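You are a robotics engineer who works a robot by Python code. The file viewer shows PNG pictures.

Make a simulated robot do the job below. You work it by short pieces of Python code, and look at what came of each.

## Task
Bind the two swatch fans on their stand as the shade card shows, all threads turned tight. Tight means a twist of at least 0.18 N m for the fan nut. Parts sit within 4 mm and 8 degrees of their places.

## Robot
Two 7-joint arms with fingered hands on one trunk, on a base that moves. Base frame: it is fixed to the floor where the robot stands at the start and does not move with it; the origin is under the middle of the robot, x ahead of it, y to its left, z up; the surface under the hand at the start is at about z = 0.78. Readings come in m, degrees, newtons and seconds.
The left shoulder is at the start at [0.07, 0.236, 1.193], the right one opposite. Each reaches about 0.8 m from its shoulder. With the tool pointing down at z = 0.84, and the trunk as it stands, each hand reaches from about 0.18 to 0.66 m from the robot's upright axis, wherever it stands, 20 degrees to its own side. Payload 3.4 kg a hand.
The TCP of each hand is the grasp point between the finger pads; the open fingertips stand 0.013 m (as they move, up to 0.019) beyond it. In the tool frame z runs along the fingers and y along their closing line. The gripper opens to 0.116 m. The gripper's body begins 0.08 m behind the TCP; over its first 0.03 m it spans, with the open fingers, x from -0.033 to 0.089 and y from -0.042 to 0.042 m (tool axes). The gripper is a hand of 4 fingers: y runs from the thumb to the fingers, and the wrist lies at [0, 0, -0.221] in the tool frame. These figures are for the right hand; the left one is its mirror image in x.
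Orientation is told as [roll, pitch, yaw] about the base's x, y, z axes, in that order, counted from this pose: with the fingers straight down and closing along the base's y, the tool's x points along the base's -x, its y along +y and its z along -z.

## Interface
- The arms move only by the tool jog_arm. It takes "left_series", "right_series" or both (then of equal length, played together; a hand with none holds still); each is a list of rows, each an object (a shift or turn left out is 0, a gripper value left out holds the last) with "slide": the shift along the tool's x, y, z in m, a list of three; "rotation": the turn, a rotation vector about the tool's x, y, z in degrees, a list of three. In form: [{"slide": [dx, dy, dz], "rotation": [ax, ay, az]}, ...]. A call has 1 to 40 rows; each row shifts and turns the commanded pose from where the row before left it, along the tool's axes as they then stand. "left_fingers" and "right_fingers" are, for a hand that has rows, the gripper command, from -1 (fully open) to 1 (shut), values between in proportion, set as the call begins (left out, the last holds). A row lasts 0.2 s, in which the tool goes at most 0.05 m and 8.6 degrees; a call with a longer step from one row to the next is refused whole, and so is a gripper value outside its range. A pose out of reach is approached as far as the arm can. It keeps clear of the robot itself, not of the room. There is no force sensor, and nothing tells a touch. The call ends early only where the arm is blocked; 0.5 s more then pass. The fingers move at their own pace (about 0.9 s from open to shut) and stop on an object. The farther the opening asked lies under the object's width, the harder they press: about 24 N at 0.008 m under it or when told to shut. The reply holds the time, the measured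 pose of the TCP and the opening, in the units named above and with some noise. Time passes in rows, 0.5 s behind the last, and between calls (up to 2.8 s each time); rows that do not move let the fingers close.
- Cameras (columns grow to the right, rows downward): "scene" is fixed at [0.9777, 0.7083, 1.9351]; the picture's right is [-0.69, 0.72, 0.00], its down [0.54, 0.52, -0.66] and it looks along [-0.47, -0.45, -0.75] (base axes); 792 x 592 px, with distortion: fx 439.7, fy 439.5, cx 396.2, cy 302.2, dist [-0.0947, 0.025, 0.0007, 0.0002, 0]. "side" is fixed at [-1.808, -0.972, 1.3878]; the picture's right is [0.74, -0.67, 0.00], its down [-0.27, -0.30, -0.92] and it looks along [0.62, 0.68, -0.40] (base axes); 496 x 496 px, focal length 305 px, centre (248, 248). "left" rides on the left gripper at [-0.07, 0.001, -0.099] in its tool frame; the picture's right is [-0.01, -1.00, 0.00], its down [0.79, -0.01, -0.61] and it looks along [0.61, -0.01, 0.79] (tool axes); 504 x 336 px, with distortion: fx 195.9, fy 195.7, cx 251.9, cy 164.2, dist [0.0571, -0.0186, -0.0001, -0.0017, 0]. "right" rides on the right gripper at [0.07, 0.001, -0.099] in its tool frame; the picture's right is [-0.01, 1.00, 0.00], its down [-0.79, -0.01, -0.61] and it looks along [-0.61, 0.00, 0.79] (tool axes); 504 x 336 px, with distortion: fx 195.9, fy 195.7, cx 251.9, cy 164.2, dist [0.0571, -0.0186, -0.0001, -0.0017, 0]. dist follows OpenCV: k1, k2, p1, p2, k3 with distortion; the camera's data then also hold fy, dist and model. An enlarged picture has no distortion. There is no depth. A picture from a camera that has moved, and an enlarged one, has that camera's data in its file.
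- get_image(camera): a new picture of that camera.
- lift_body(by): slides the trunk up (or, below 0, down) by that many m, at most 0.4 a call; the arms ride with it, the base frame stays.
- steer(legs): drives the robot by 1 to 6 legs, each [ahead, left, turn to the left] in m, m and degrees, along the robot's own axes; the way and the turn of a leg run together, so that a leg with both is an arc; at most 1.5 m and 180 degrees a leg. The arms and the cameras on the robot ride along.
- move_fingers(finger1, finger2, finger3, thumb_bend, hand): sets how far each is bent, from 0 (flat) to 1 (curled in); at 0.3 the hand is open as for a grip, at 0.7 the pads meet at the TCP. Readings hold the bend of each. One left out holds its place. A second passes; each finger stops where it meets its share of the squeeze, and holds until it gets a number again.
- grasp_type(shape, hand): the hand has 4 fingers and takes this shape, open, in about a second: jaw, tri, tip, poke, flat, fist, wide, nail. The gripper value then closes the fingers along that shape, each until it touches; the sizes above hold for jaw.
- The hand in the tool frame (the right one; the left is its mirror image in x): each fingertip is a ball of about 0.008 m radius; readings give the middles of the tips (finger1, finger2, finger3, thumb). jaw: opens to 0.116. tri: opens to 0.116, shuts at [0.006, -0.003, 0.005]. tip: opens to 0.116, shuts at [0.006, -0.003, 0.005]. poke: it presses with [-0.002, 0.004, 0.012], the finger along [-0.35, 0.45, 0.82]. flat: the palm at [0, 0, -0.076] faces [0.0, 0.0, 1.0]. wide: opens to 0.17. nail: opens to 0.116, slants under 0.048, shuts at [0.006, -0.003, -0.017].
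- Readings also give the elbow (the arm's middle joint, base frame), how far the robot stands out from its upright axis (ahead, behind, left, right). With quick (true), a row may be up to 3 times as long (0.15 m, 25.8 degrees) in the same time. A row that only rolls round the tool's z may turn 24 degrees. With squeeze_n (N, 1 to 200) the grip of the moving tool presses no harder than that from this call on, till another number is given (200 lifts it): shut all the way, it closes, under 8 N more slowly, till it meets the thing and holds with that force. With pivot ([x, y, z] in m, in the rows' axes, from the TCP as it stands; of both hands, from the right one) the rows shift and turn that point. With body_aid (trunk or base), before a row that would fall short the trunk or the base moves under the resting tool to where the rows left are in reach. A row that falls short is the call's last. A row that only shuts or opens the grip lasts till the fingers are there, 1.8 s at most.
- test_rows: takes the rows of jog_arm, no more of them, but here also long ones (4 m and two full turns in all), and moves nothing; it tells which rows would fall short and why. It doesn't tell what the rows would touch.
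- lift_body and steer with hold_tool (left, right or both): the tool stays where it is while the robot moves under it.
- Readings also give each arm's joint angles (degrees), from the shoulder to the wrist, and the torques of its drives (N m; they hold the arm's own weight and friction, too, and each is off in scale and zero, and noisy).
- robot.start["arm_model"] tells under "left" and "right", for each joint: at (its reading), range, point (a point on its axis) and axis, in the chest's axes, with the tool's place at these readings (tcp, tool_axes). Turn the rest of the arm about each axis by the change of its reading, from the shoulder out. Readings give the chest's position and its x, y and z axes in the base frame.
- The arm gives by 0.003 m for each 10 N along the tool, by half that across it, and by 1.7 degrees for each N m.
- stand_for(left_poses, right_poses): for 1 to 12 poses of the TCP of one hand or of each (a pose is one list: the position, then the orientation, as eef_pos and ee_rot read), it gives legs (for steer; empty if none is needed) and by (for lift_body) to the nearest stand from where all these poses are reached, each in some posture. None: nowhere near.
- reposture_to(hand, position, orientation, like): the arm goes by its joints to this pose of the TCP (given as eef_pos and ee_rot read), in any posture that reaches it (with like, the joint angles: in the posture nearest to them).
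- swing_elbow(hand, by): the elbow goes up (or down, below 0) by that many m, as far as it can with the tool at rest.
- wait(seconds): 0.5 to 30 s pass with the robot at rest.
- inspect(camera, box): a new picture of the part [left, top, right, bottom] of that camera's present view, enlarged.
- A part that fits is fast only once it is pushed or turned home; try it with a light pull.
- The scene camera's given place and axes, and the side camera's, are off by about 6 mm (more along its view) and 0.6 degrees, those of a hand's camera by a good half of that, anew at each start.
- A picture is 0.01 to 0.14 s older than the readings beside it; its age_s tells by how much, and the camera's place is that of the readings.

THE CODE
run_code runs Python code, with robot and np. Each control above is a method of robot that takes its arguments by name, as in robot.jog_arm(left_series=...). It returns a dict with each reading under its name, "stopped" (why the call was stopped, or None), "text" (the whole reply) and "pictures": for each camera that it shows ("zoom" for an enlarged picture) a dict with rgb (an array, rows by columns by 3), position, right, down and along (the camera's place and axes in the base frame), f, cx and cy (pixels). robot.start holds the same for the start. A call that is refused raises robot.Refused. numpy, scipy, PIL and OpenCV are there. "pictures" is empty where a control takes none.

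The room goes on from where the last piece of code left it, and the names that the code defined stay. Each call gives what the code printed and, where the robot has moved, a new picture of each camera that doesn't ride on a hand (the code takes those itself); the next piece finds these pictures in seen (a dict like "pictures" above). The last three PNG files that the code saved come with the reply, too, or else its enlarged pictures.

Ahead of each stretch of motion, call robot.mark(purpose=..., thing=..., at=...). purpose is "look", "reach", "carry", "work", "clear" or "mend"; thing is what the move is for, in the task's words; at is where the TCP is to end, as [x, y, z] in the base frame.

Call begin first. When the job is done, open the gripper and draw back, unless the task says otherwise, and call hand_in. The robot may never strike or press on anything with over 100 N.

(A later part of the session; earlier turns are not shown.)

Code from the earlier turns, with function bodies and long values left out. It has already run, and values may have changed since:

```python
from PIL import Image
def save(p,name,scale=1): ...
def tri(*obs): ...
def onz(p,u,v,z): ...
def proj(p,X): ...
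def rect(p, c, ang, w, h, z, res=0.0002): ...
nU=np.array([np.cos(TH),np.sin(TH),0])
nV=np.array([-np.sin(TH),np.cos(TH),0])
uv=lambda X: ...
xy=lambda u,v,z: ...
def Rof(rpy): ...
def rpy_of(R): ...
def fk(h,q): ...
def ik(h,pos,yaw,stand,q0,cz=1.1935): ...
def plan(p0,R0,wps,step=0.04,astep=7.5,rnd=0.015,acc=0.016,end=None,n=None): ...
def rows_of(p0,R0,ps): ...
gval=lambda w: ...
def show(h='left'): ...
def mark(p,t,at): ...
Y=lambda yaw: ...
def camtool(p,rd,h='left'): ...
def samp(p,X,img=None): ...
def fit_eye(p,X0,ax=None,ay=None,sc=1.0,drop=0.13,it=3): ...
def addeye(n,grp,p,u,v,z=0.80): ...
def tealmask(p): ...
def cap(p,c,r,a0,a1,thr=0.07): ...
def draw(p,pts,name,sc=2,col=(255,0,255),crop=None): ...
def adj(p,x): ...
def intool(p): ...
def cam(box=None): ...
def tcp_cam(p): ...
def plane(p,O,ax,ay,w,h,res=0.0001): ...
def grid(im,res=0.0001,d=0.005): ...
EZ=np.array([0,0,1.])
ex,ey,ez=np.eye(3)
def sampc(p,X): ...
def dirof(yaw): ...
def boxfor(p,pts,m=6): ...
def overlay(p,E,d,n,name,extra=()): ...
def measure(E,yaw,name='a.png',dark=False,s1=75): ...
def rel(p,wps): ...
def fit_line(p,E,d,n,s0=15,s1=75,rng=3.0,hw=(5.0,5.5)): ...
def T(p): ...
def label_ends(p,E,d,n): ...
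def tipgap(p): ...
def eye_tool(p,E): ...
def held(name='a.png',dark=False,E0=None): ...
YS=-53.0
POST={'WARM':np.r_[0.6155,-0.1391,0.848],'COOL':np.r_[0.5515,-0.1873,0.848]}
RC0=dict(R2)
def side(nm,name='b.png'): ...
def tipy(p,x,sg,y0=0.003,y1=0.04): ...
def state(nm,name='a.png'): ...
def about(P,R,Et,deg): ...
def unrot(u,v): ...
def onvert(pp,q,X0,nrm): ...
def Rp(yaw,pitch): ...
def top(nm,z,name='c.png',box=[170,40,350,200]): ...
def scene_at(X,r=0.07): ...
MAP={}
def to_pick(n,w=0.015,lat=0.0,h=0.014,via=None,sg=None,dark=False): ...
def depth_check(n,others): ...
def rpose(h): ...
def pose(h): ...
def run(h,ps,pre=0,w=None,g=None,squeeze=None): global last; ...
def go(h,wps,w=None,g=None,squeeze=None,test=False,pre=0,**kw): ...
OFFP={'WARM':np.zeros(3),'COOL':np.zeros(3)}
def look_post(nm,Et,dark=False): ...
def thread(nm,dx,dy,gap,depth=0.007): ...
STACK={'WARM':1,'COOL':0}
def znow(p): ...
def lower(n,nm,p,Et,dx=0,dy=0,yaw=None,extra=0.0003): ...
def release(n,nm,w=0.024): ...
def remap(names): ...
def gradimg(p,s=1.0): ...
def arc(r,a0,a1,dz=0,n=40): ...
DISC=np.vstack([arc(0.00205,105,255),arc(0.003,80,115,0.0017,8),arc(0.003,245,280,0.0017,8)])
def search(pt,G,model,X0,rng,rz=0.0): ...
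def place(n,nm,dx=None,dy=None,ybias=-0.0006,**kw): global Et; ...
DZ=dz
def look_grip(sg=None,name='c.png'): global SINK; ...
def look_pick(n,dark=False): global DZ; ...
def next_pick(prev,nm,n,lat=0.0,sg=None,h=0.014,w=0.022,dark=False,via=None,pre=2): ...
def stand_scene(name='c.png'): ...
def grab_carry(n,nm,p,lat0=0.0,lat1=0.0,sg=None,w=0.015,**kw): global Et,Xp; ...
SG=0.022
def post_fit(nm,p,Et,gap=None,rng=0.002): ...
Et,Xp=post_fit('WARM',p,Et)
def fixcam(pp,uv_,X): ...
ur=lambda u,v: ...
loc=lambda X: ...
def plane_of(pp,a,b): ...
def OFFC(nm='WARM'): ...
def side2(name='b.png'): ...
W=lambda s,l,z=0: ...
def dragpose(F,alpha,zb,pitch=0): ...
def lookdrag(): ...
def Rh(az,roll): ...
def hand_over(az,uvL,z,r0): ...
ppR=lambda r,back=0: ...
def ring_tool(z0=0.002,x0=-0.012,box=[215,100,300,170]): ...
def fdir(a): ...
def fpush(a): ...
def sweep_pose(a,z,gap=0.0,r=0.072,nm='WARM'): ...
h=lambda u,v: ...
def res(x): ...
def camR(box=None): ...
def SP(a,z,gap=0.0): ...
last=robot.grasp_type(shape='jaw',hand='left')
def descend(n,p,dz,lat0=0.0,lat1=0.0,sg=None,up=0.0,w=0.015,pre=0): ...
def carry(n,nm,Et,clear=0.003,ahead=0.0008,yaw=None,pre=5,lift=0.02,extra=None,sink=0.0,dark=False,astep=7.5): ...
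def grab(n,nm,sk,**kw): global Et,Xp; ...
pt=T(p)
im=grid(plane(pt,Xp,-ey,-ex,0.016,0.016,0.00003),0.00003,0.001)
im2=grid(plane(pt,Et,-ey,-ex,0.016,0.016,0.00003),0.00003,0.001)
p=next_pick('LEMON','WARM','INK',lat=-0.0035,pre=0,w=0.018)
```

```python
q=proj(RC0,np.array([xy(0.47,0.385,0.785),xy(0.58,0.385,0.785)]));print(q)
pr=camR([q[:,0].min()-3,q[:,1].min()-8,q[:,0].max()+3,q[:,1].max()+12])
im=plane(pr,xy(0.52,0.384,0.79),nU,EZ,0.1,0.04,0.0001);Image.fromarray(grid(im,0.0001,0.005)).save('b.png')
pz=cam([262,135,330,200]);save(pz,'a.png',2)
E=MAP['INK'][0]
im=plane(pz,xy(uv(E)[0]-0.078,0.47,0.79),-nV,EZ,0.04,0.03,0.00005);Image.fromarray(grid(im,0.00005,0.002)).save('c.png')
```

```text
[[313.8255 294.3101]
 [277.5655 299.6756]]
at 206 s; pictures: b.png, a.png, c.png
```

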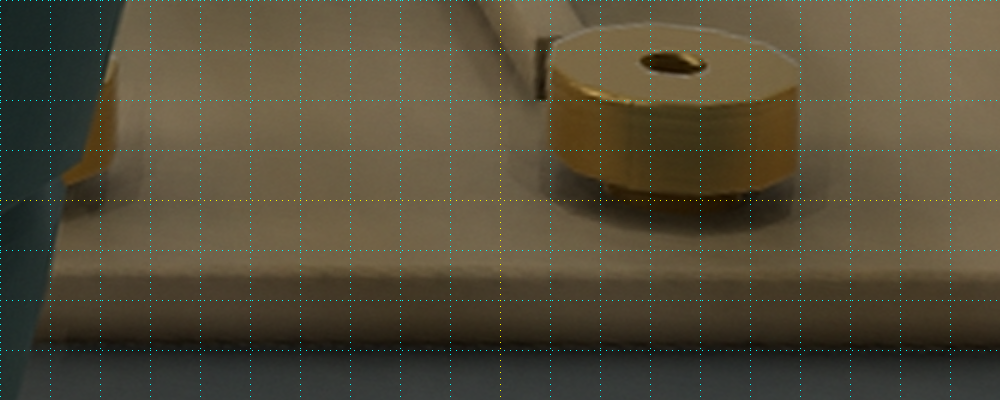

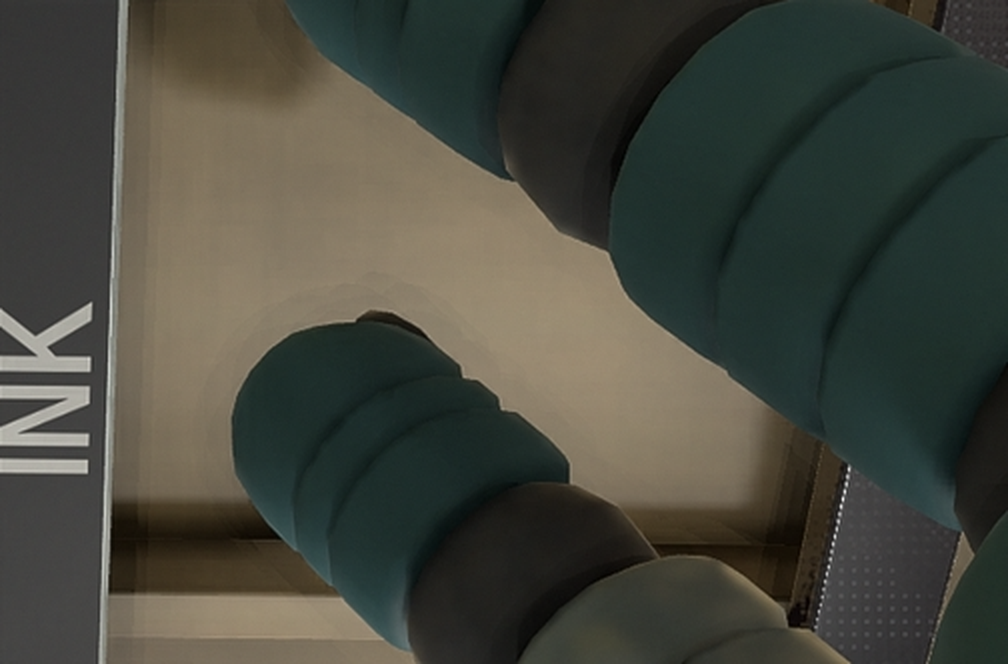

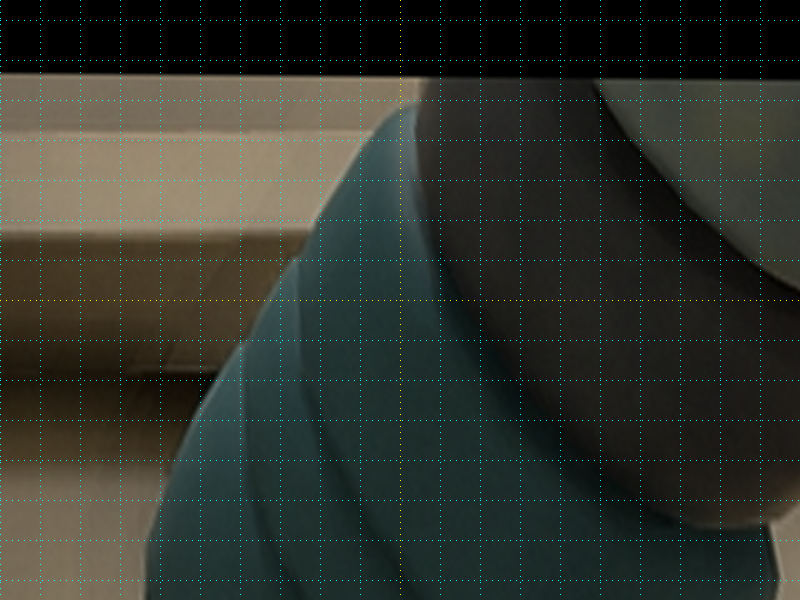

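```python
UP=-0.0034
def desc2(n,p,path,w=0.018,sg=None,pre=0,step=0.004):
    """path: (along, lateral, height of the ball centres over the sticks' tops), mm"""
    E,yaw=MAP[n];sg=SG if sg is None else sg
    E=onz(p,*proj(p,E)[0],E[2]-DZ);R=Y(yaw);ly=R[:,1]
    G=E+sg*dirof(yaw)+[0,0,0.005]+0.00015*ly
    wps=[(G+(s*dirof(yaw)+l*ly+h_*EZ)/1000,R) for s,l,h_ in path]
    mark('reach',n+' swatch stick',wps[-1][0])
    wps=rel(p,wps)
    go('left',wps,step=step,acc=0.006,rnd=0.0005,w=w,pre=pre)
    r=look_grip(sg,'c.png');print('sink',round((SINK-UP)*1000,1),last['left_joint torques']);return r
U_=UP*1000
p,E=desc2('INK',p,[(0,-3.5,10),(0,-3.5,6.5),(0,-7,4.7),(0,-10.5,2),(0,-10,0),(0,-9.5,U_)])
```

```text
t 207.2 left [0.8049, 0.2039, 0.8022] [0.2, 0.2, -22.3] w 0.0179 q [50.1, 58.0, -65.3, 84.8, -109.4, 78.4, -60.4] stop None
   reading-cmd mm [-0.8 -1.5  2.8] rows 6
grip: eye in tool [-20.6048  -0.6314   5.    ] 3.73 7.93 0.06 too high by mm -2.1 -2.2 [[-0.019, 0.0159, 0.0045], [0.0179, 0.0169, 0.0037], [0.0192, -0.0172, 0.0056], [-0.0191, -0.0166, 0.0051]]
sink 1.3 [8.73, 4.83, 4.22, 0.71, 0.06, 0.18, -0.03]
at 207 s; pictures: scene, side, c.png
```

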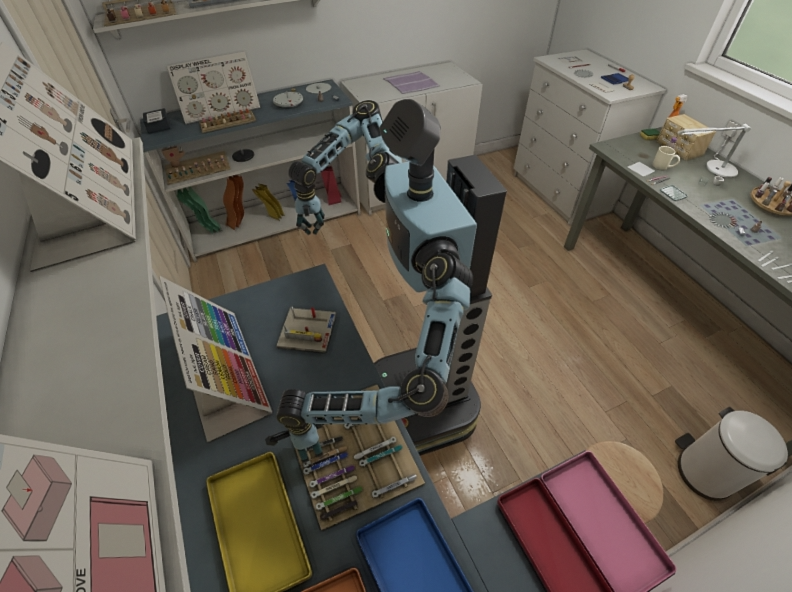

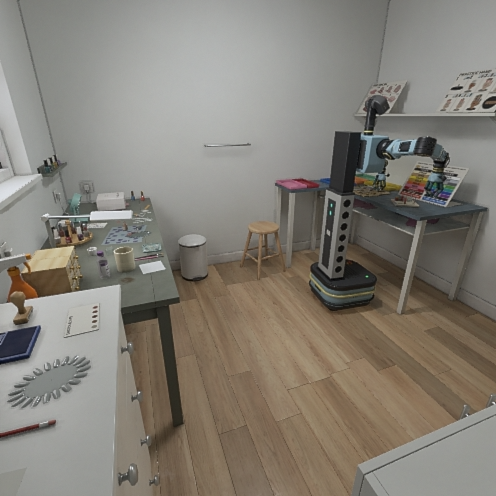

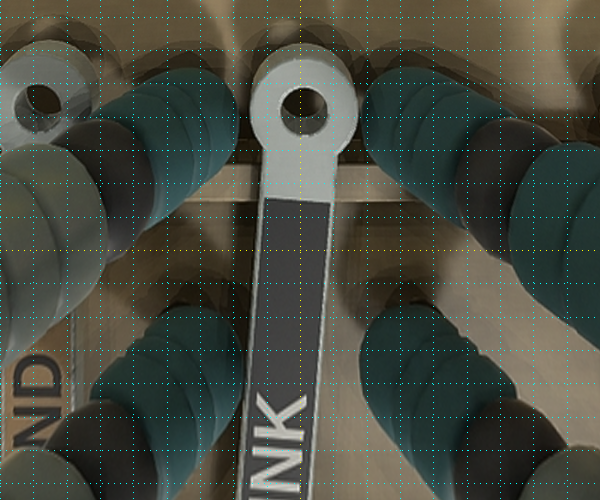

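```python
OFFP['COOL']=OFFP['WARM'].copy()
def stick_yaw(Et,hw=(5.0,5.5),s1=85):
    pl=T(cam([205,105,315,235]));o,a,sc=fit_line(pl,Et,ex,-ez,s0=14,s1=s1,hw=hw)
    d=np.cos(a)*ex+np.sin(a)*np.cross(-ez,ex);l=np.cross(-ez,ex)
    pts=np.array([Et+o*l+s*d+k*0.0055*l for s in np.arange(0.01,0.09,0.003) for k in(-1,1)])
    draw(pl,proj(pl,pts),'c.png');print('stick yaw in hand',round(np.degrees(a),2),'off',round(o*1000,2),round(sc,2));return np.degrees(a)
def grab(n,nm,sk=0.0,**kw):
    global Et,Xp,SY
    Et=np.array([-0.0245,0,0.0018])
    p=carry(n,nm,Et,sink=sk,yaw=YS-3,**kw)
    Et,Xp=post_fit(nm,p,Et);SY=stick_yaw(Et);return p
p=grab('INK','COOL')
```

```text
t 212.0 left [0.5358, -0.1682, 0.8582] [0.0, 0.0, -56.4] w 0.009 q [63.4, -3.2, -79.6, 74.7, -118.8, 93.5, -44.0] stop None
   reading-cmd mm [-3.1 -2.5  0.4] rows 21
post in tool (by readings) [-24.9961   0.945   11.5358] eye [-24.5   0.    1.8] [ -0.0505  -0.0498 -56.1976] [[-0.019, 0.0118, 0.0047], [0.0197, 0.0126, 0.0044], [0.0193, -0.0109, 0.0045], [-0.0178, -0.011, 0.0035]]
ring [-24.94   0.2    1.8 ] post [-22.93     1.93    10.5949] delta [2.01 1.73] gap 3.8 0.43 0.38
stick yaw in hand -0.37 off 0.29 0.63
at 212 s; pictures: scene, side, b.png, a.png, c.png
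```

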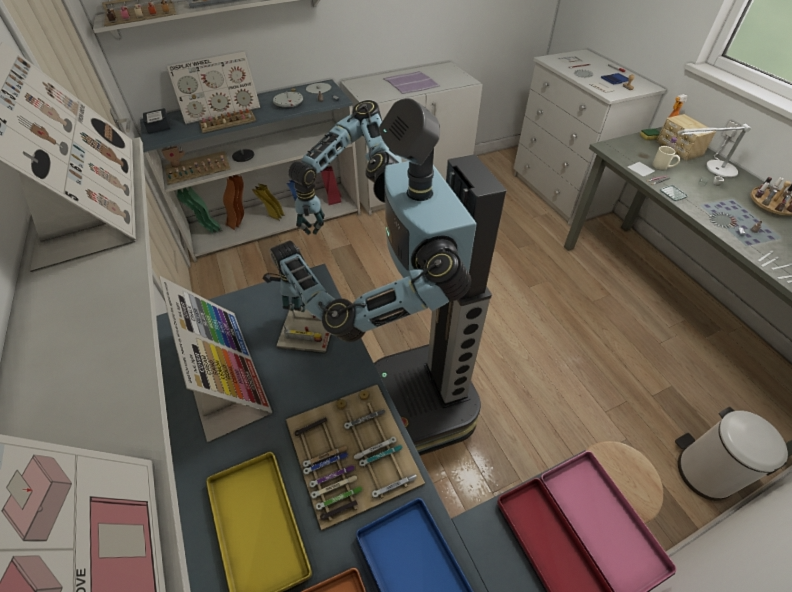

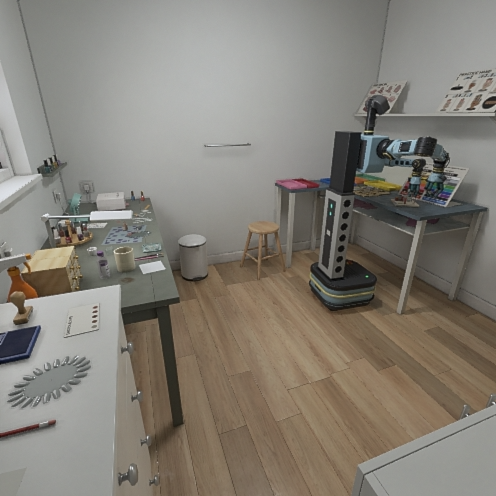

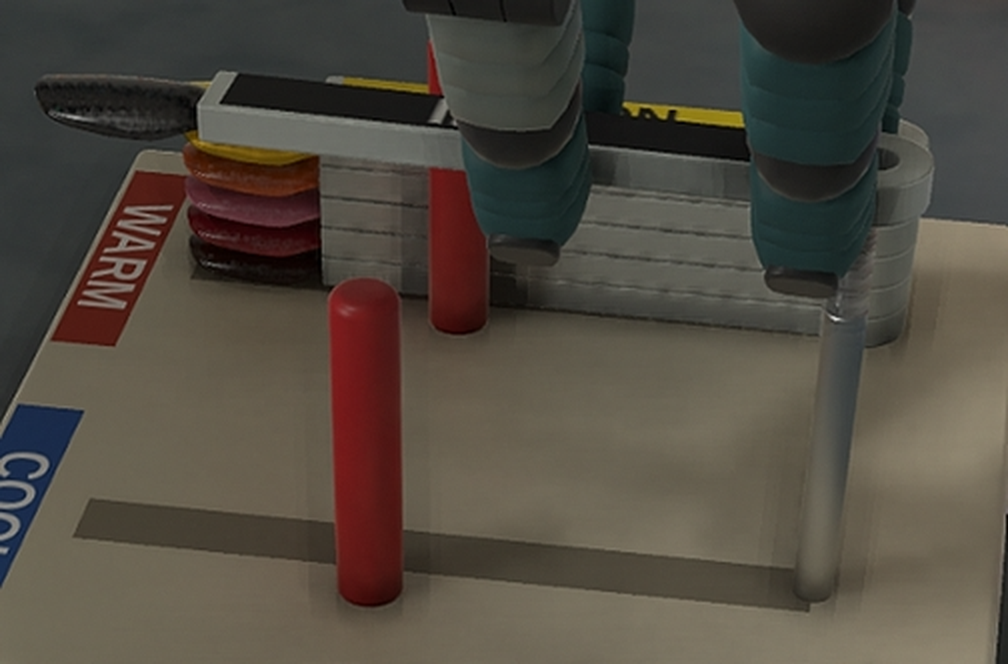

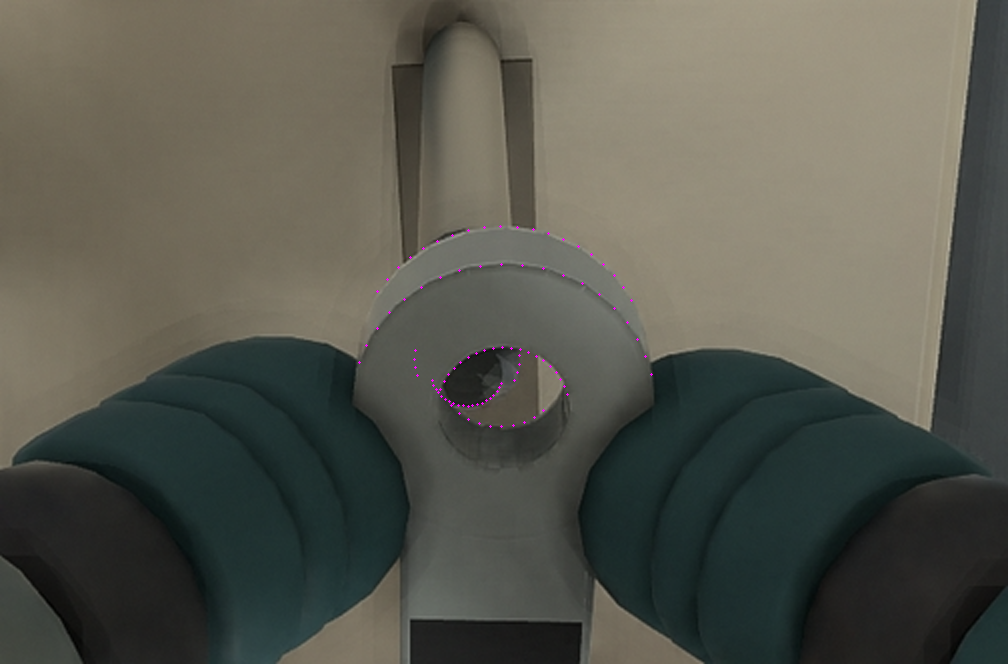

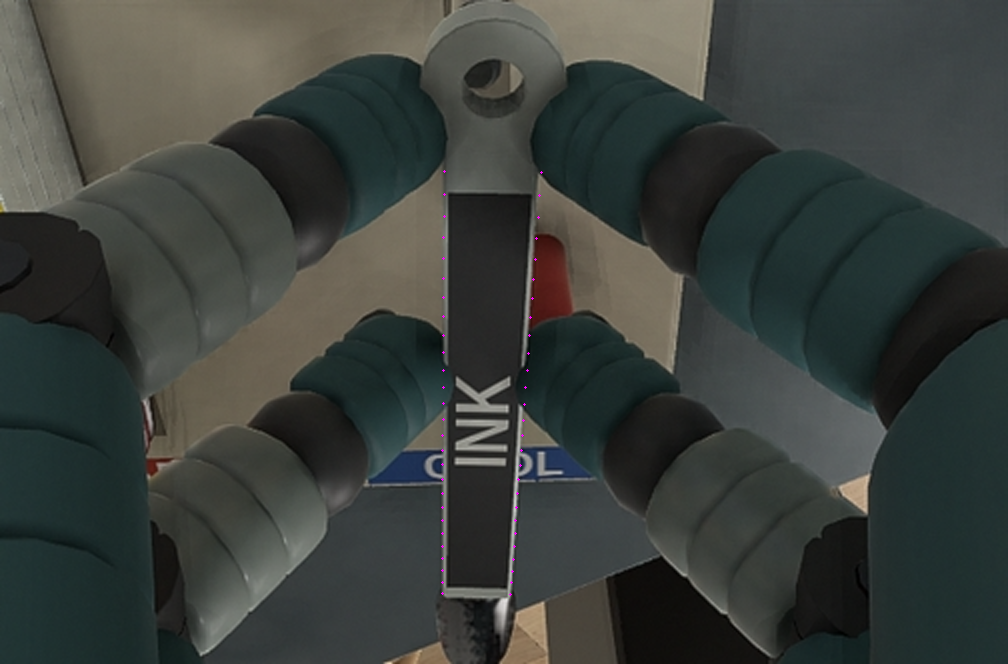

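```python
def lower(n,nm,p,Et,dx=0,dy=0,extra=0.0003,zmin=0.8055,yadd=0.1):
    P,R=pose('left');P=P+R@np.array([dx,dy,0])
    e=P+R@Et-POST[nm];print('cmd offset at post',e[:2]*1000);OFFP[nm][:2]=e[:2]
    zt=max(0.792+0.005*STACK[nm]+0.005+Et[2]+extra,zmin);dz=zt-znow(p)
    yw=YS+yadd-SY-rpy_of(tcp_cam(p)[1])[2]
    Pe,Re=about(P+[0,0,dz],R,Et,yw);Pb=P+[0,0,min(dz+0.003,-0.001)]
    mark('carry',n+' swatch stick',Pe)
    go('left',[(Pb,None),(Pe,Re)],step=0.010,astep=2.5,acc=0.005,end=0.003,rnd=0)
    side(nm);p=cam([170,70,350,210]);save(p,'a.png',2);print('z',znow(p),'want',zt,last['left_fingertips']);return p
p=place('INK','COOL',dx=0.0019,dy=0.0007)
```

```text
t 214.1 left [0.537, -0.1661, 0.8489] [0.0, 0.0, -56.4] w 0.0091 q [62.6, -2.7, -80.4, 74.8, -119.3, 92.3, -44.2] stop None
   reading-cmd mm [-1.4 -2.3  1.9] rows 6
post in tool (by readings) [-25.631   -0.3981  -0.2941] eye [-24.94   0.2    1.8 ] [ -0.0584   0.0394 -56.2883] [[-0.019, 0.0118, 0.0047], [0.0197, 0.0126, 0.0044], [0.0193, -0.0109, 0.0045], [-0.0178, -0.011, 0.0035]]
threaded: ring moved [-0.18 -0.14] post-ring [ 0.37  0.14 -1.75] 0.42 0.42
cmd offset at post [1.0426 3.1671]
t 215.9 left [0.5355, -0.1654, 0.8078] [0.1, 0.3, -52.5] w 0.0096 q [58.4, -4.0, -81.8, 69.9, -123.0, 88.2, -42.7] stop None
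   reading-cmd mm [-1.5 -0.8  3.3] rows 7
z 0.8069725252179838 want 0.8055 [[-0.0197, 0.0115, 0.0039], [0.0197, 0.0126, 0.0044], [0.0193, -0.0109, 0.0045], [-0.0187, -0.0106, 0.0047]]
at 216 s; pictures: scene, side, c.png, b.png, a.png
```

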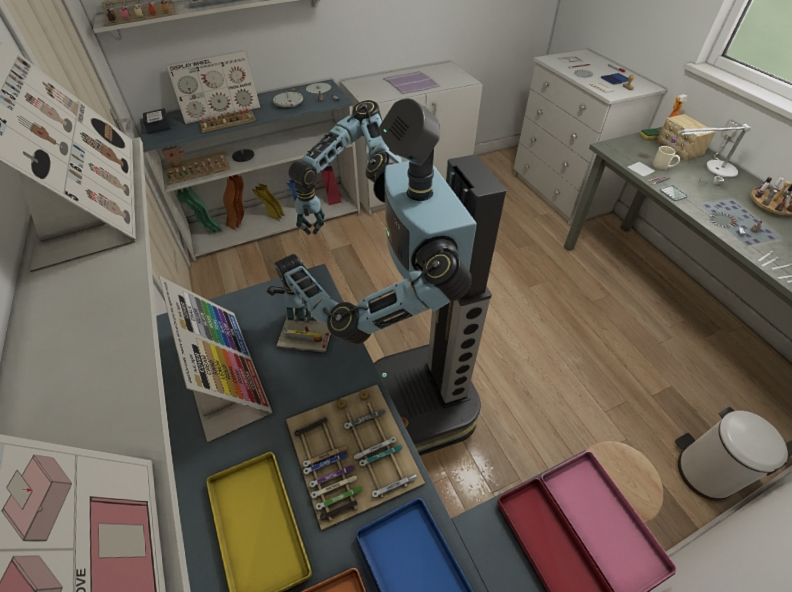

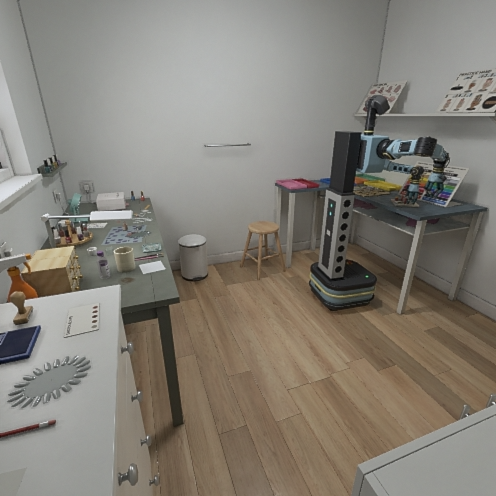

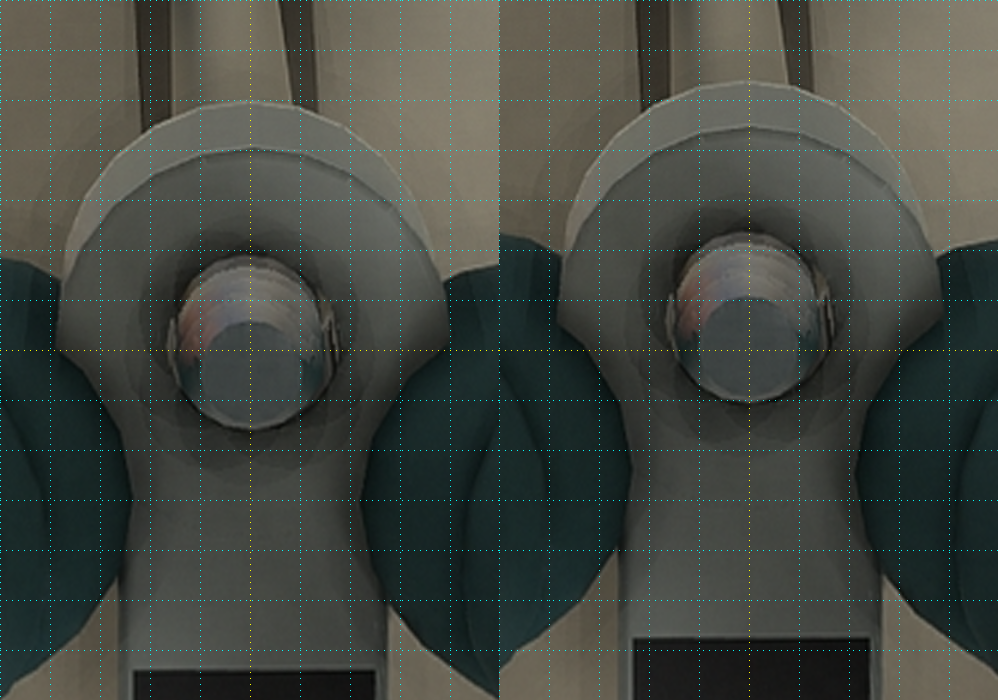

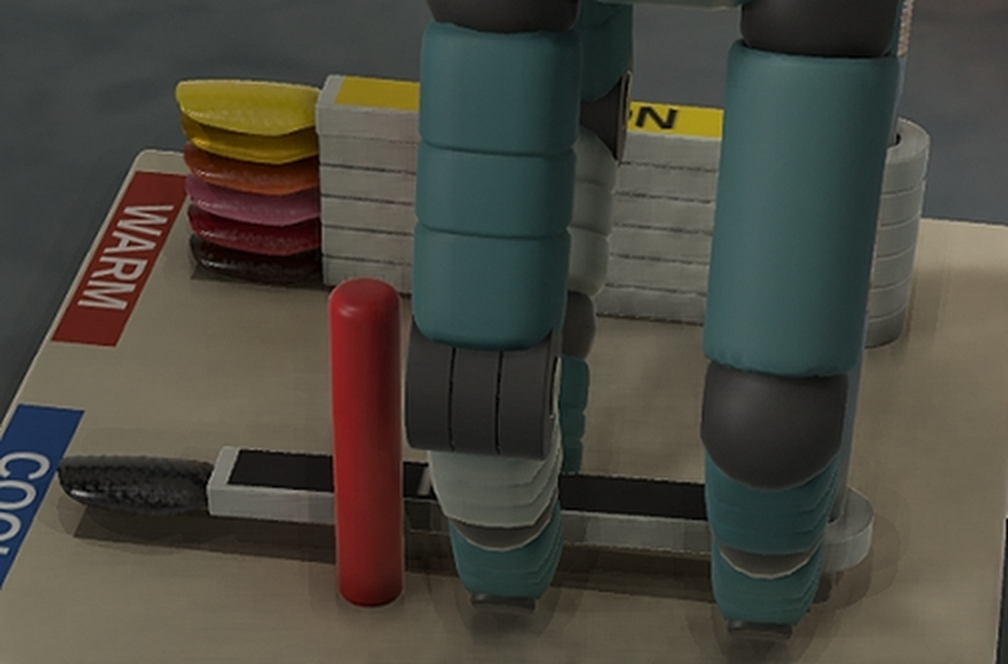

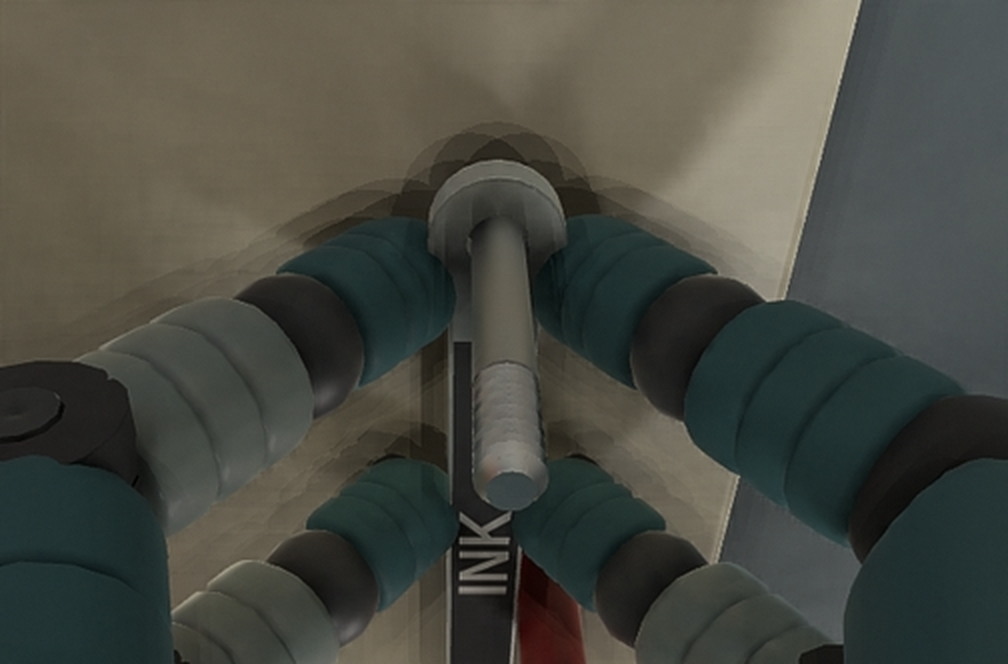

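```python
p=next_pick('INK','COOL','SAND',lat=-0.0115,sg=0.047,w=0.022,pre=2,h=0.012)
```

```text
t 221.1 left [0.7911, 0.2377, 0.8182] [0.2, 0.0, -22.3] w 0.0223 q [47.9, 66.4, -63.8, 92.3, -106.6, 77.8, -60.8] stop None
   reading-cmd mm [-0.8 -1.8  2.2] rows 16
eye in tool [-47.6357  12.3241  18.8638] ri,ro 3.58 7.75 0.05 DZ mm 0.9 by reading 0.3 yaw -22.41 off -0.07 0.51
at 221 s; pictures: scene, side, b.png, c.png, a.png
```

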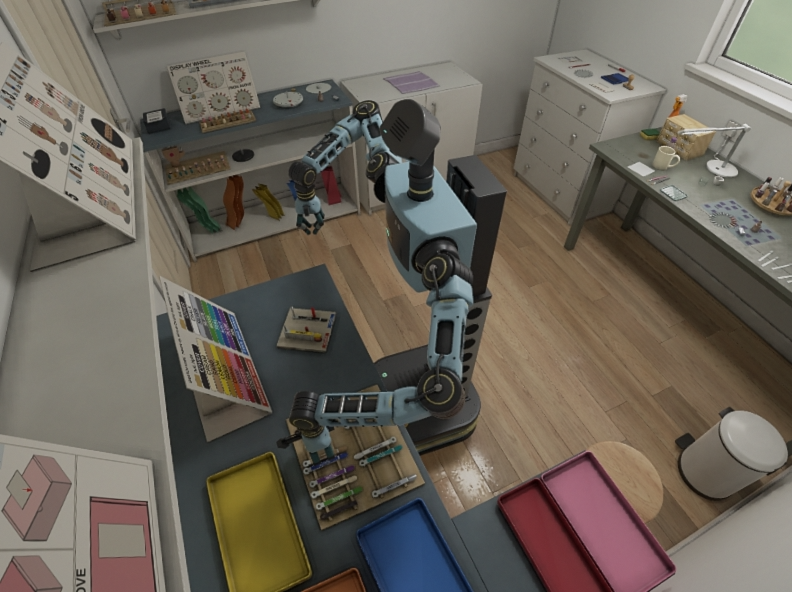

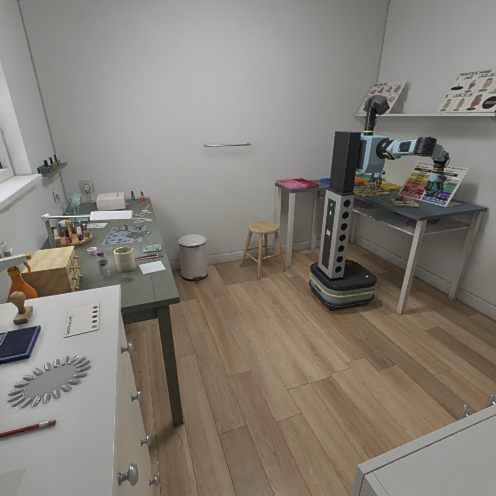

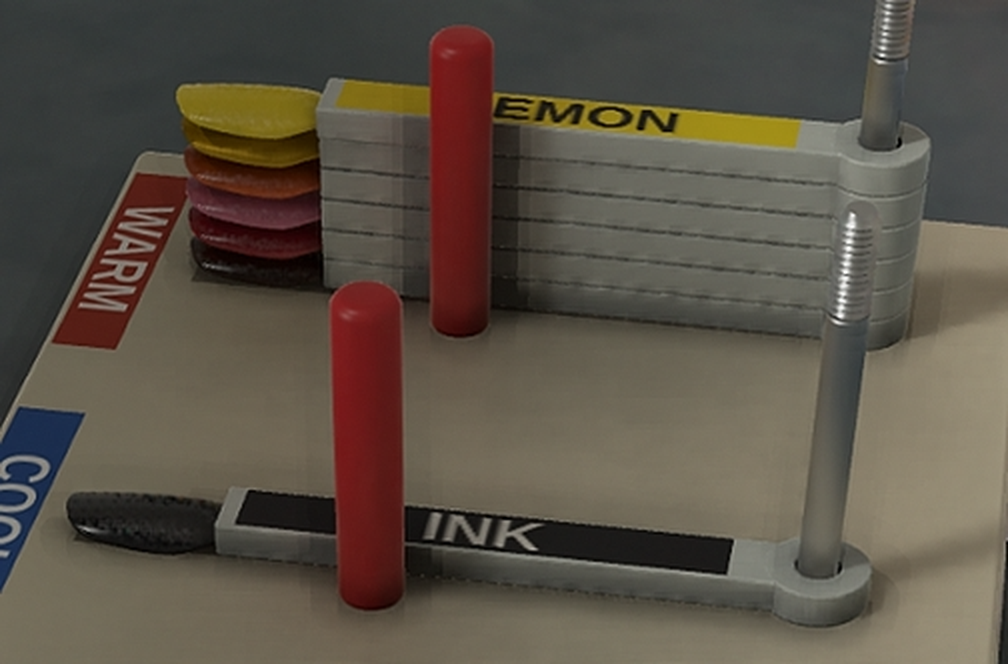

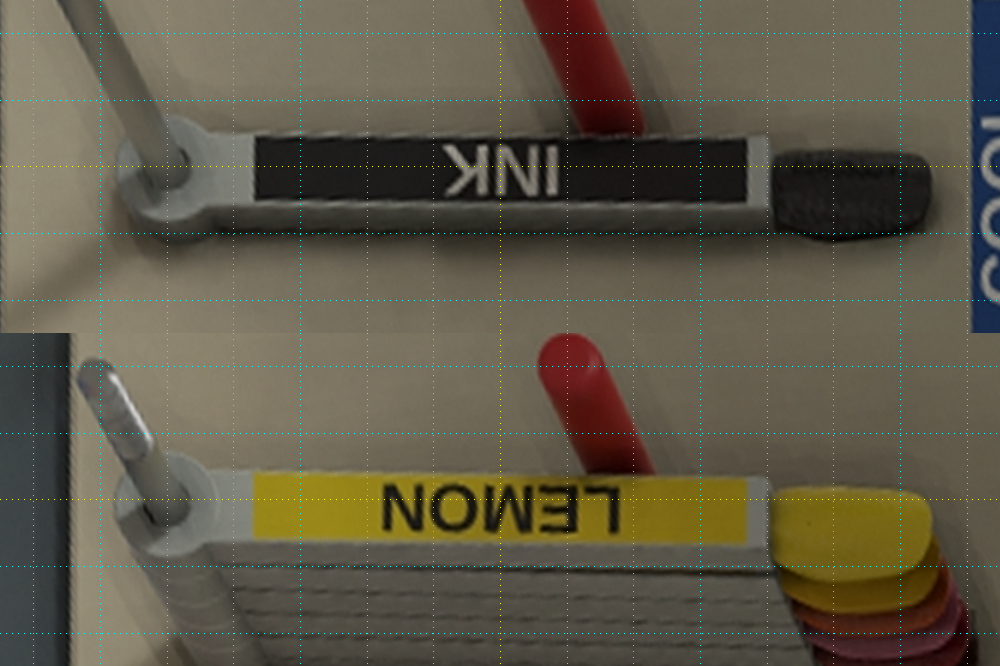

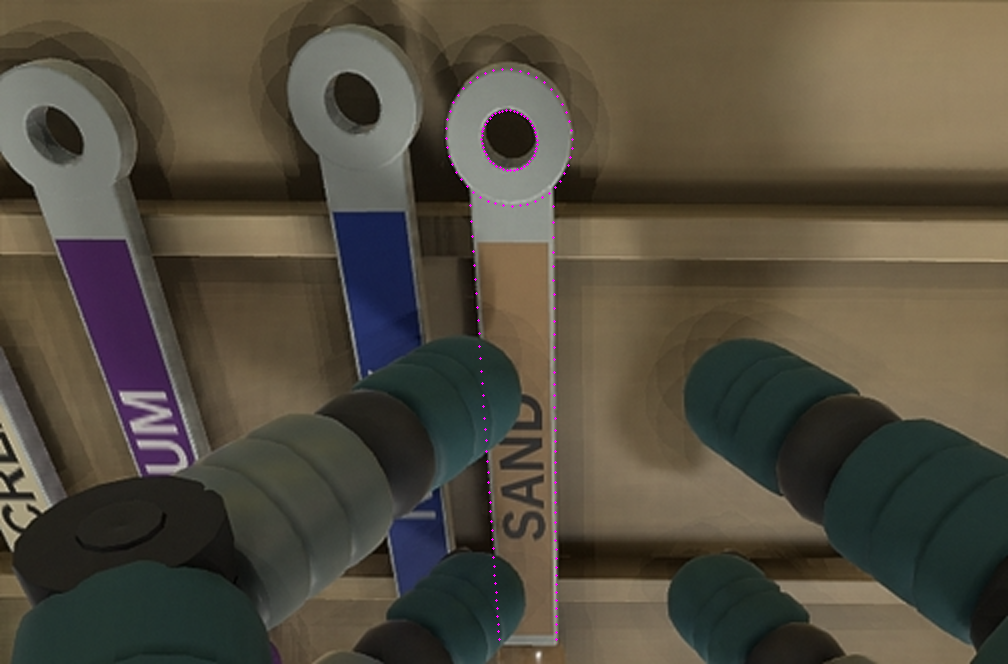

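```python
def shove(n,p,path,shift,w=None,step=0.006):
    E,yaw=MAP[n]
    E=onz(p,*proj(p,E)[0],E[2]-DZ);R=Y(yaw);ly=R[:,1]
    G=E+SG*dirof(yaw)+[0,0,0.005]+0.00015*ly
    wps=rel(p,[(G+(s*dirof(yaw)+l*ly+h_*EZ)/1000,R) for s,l,h_ in path])
    mark('reach',n+' swatch stick',wps[-1][0])
    P,R0=pose('left');ps=[]
    for q,Q in wps:
        k=max(1,int(np.ceil(np.linalg.norm(q-P)/step)));ps+=[(P+(q-P)*(j+1)/k,Q) for j in range(k)];P=q
    run('left',ps,w=w)
    MAP[n][0]=MAP[n][0]+shift/1000*ly
    return look_pick(n)
p=shove('SAND',p,[(25,-11.8,8.5),(25,-11.8,6.2),(25,-14,6.0),(25,-29,6.0),(24,-27,7.5),(18,-23,10),(8,-19,10.5),(0,-17.5,10.5)],-17.5,step=0.008)
```

```text
t 223.7 left [0.813, 0.2233, 0.8137] [0.2, 0.1, -22.5] w 0.0228 q [50.1, 60.6, -63.8, 84.7, -107.7, 79.0, -63.5] stop None
   reading-cmd mm [-0.5 -1.9  1.8] rows 11
eye in tool [-23.9966   2.2602  12.8455] ri,ro 3.61 7.69 0.04 DZ mm 1.2 by reading 1.8 yaw -21.07 off -0.3 0.67
at 224 s; pictures: scene, side, a.png
```

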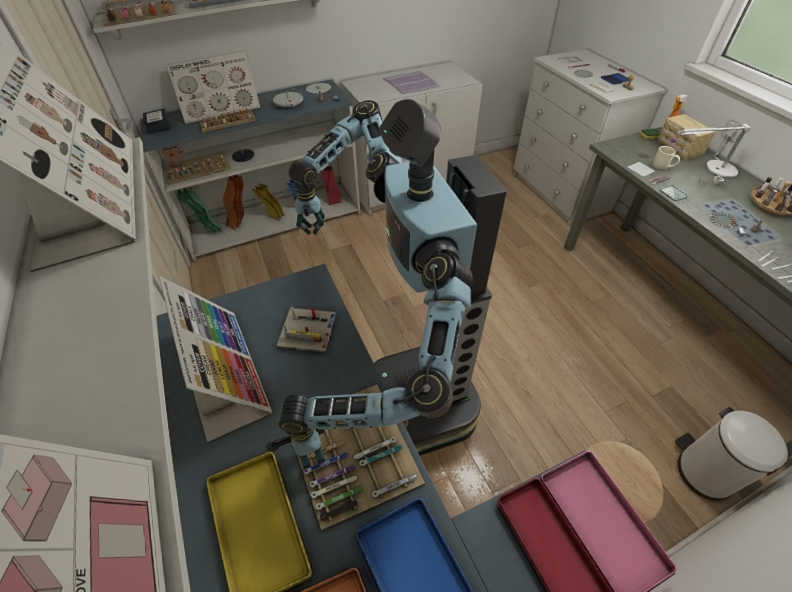

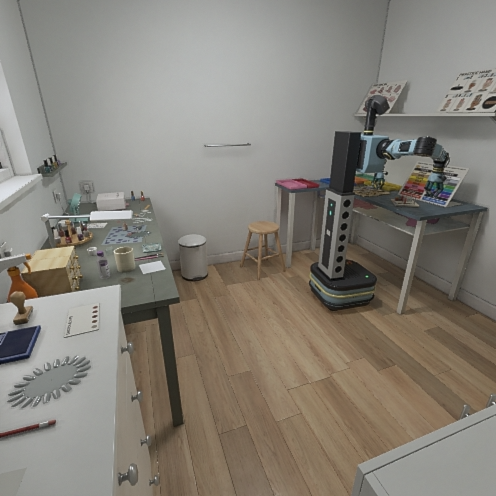

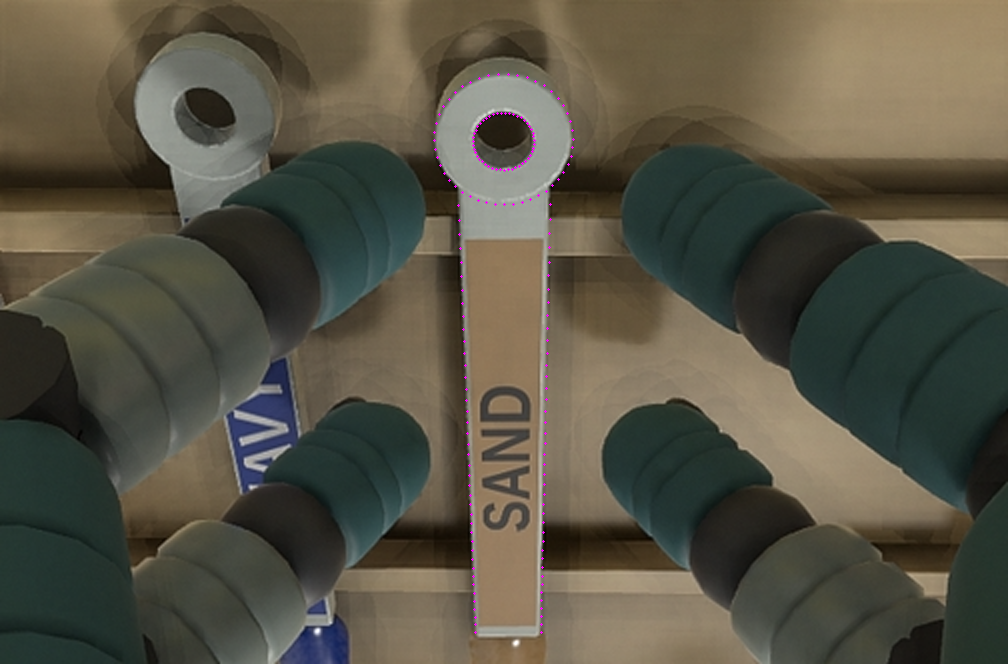

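```python
p,E=desc2('SAND',p,[(0,-0.5,6),(0,-1.0,2),(0,-1.2,U_)],w=0.017)
```

```text
t 225.0 left [0.8156, 0.2245, 0.8029] [-0.1, -0.4, -20.8] w 0.0152 q [49.1, 59.9, -64.0, 83.3, -108.3, 77.0, -62.4] stop None
   reading-cmd mm [ 0.6 -0.8  3.7] rows 4
grip: eye in tool [-21.4754  -0.2056   5.    ] 3.74 7.91 0.06 too high by mm -2.1 -2.2 [[-0.0197, 0.0162, 0.0044], [0.0186, 0.0156, 0.0048], [0.0187, -0.0161, 0.0053], [-0.0193, -0.0158, 0.0046]]
sink 1.3 [8.54, 4.03, 3.75, 0.9, 0.07, 0.09, 0.04]
at 225 s; pictures: scene, side, c.png
```

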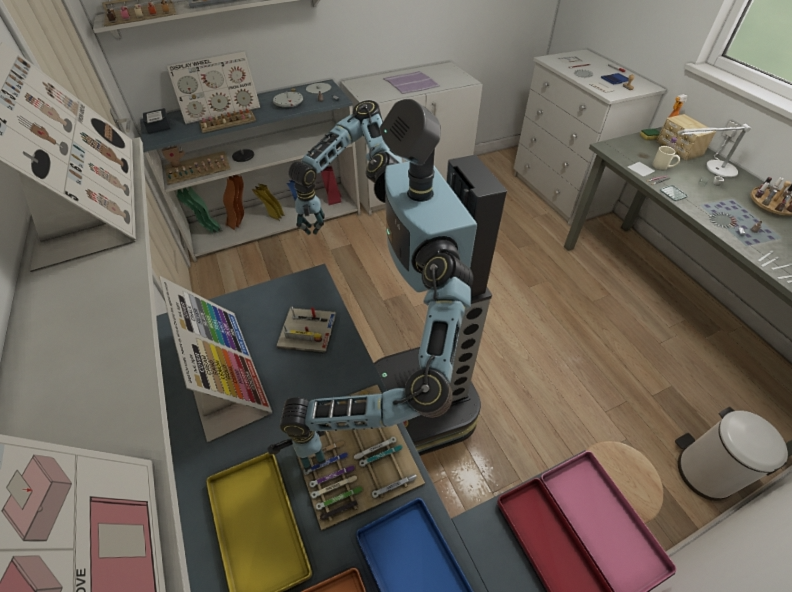

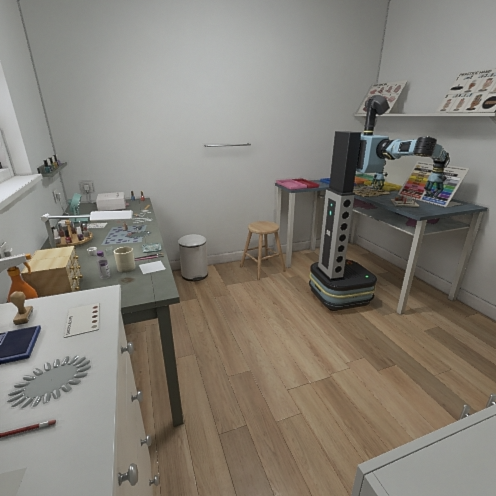

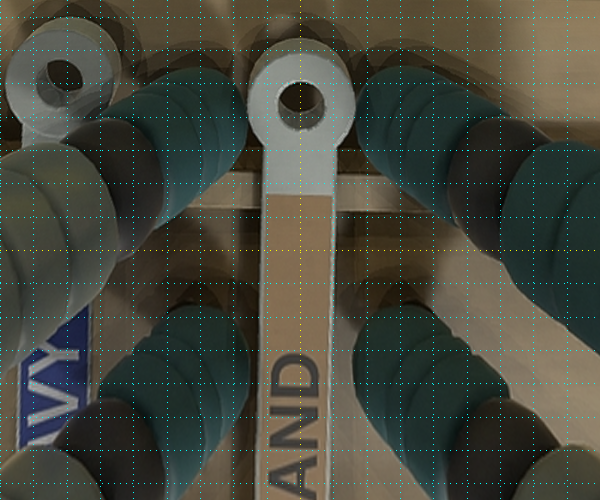

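```python
OFFP['WARM'][:2]=[0.0006,0.0026]
p=grab('SAND','WARM')
```

```text
t 230.3 left [0.6013, -0.1181, 0.8574] [0.0, 0.3, -56.0] w 0.0068 q [63.5, 9.3, -77.3, 81.2, -116.9, 93.5, -50.3] stop None
   reading-cmd mm [-1.3 -0.9 -0.4] rows 20
post in tool (by readings) [-25.3481  -0.4615   9.6121] eye [-24.5   0.    1.8] [  0.0071   0.3059 -55.9613] [[-0.0182, 0.0119, 0.0049], [0.0193, 0.0113, 0.004], [0.0193, -0.011, 0.0037], [-0.0183, -0.0119, 0.005]]
ring [-26.74   0.61   1.8 ] post [-24.4     -0.28     9.3111] delta [ 2.34 -0.89] gap 2.5 0.55 0.57
stick yaw in hand 0.82 off -0.15 0.58
at 230 s; pictures: scene, side, b.png, a.png, c.png
```

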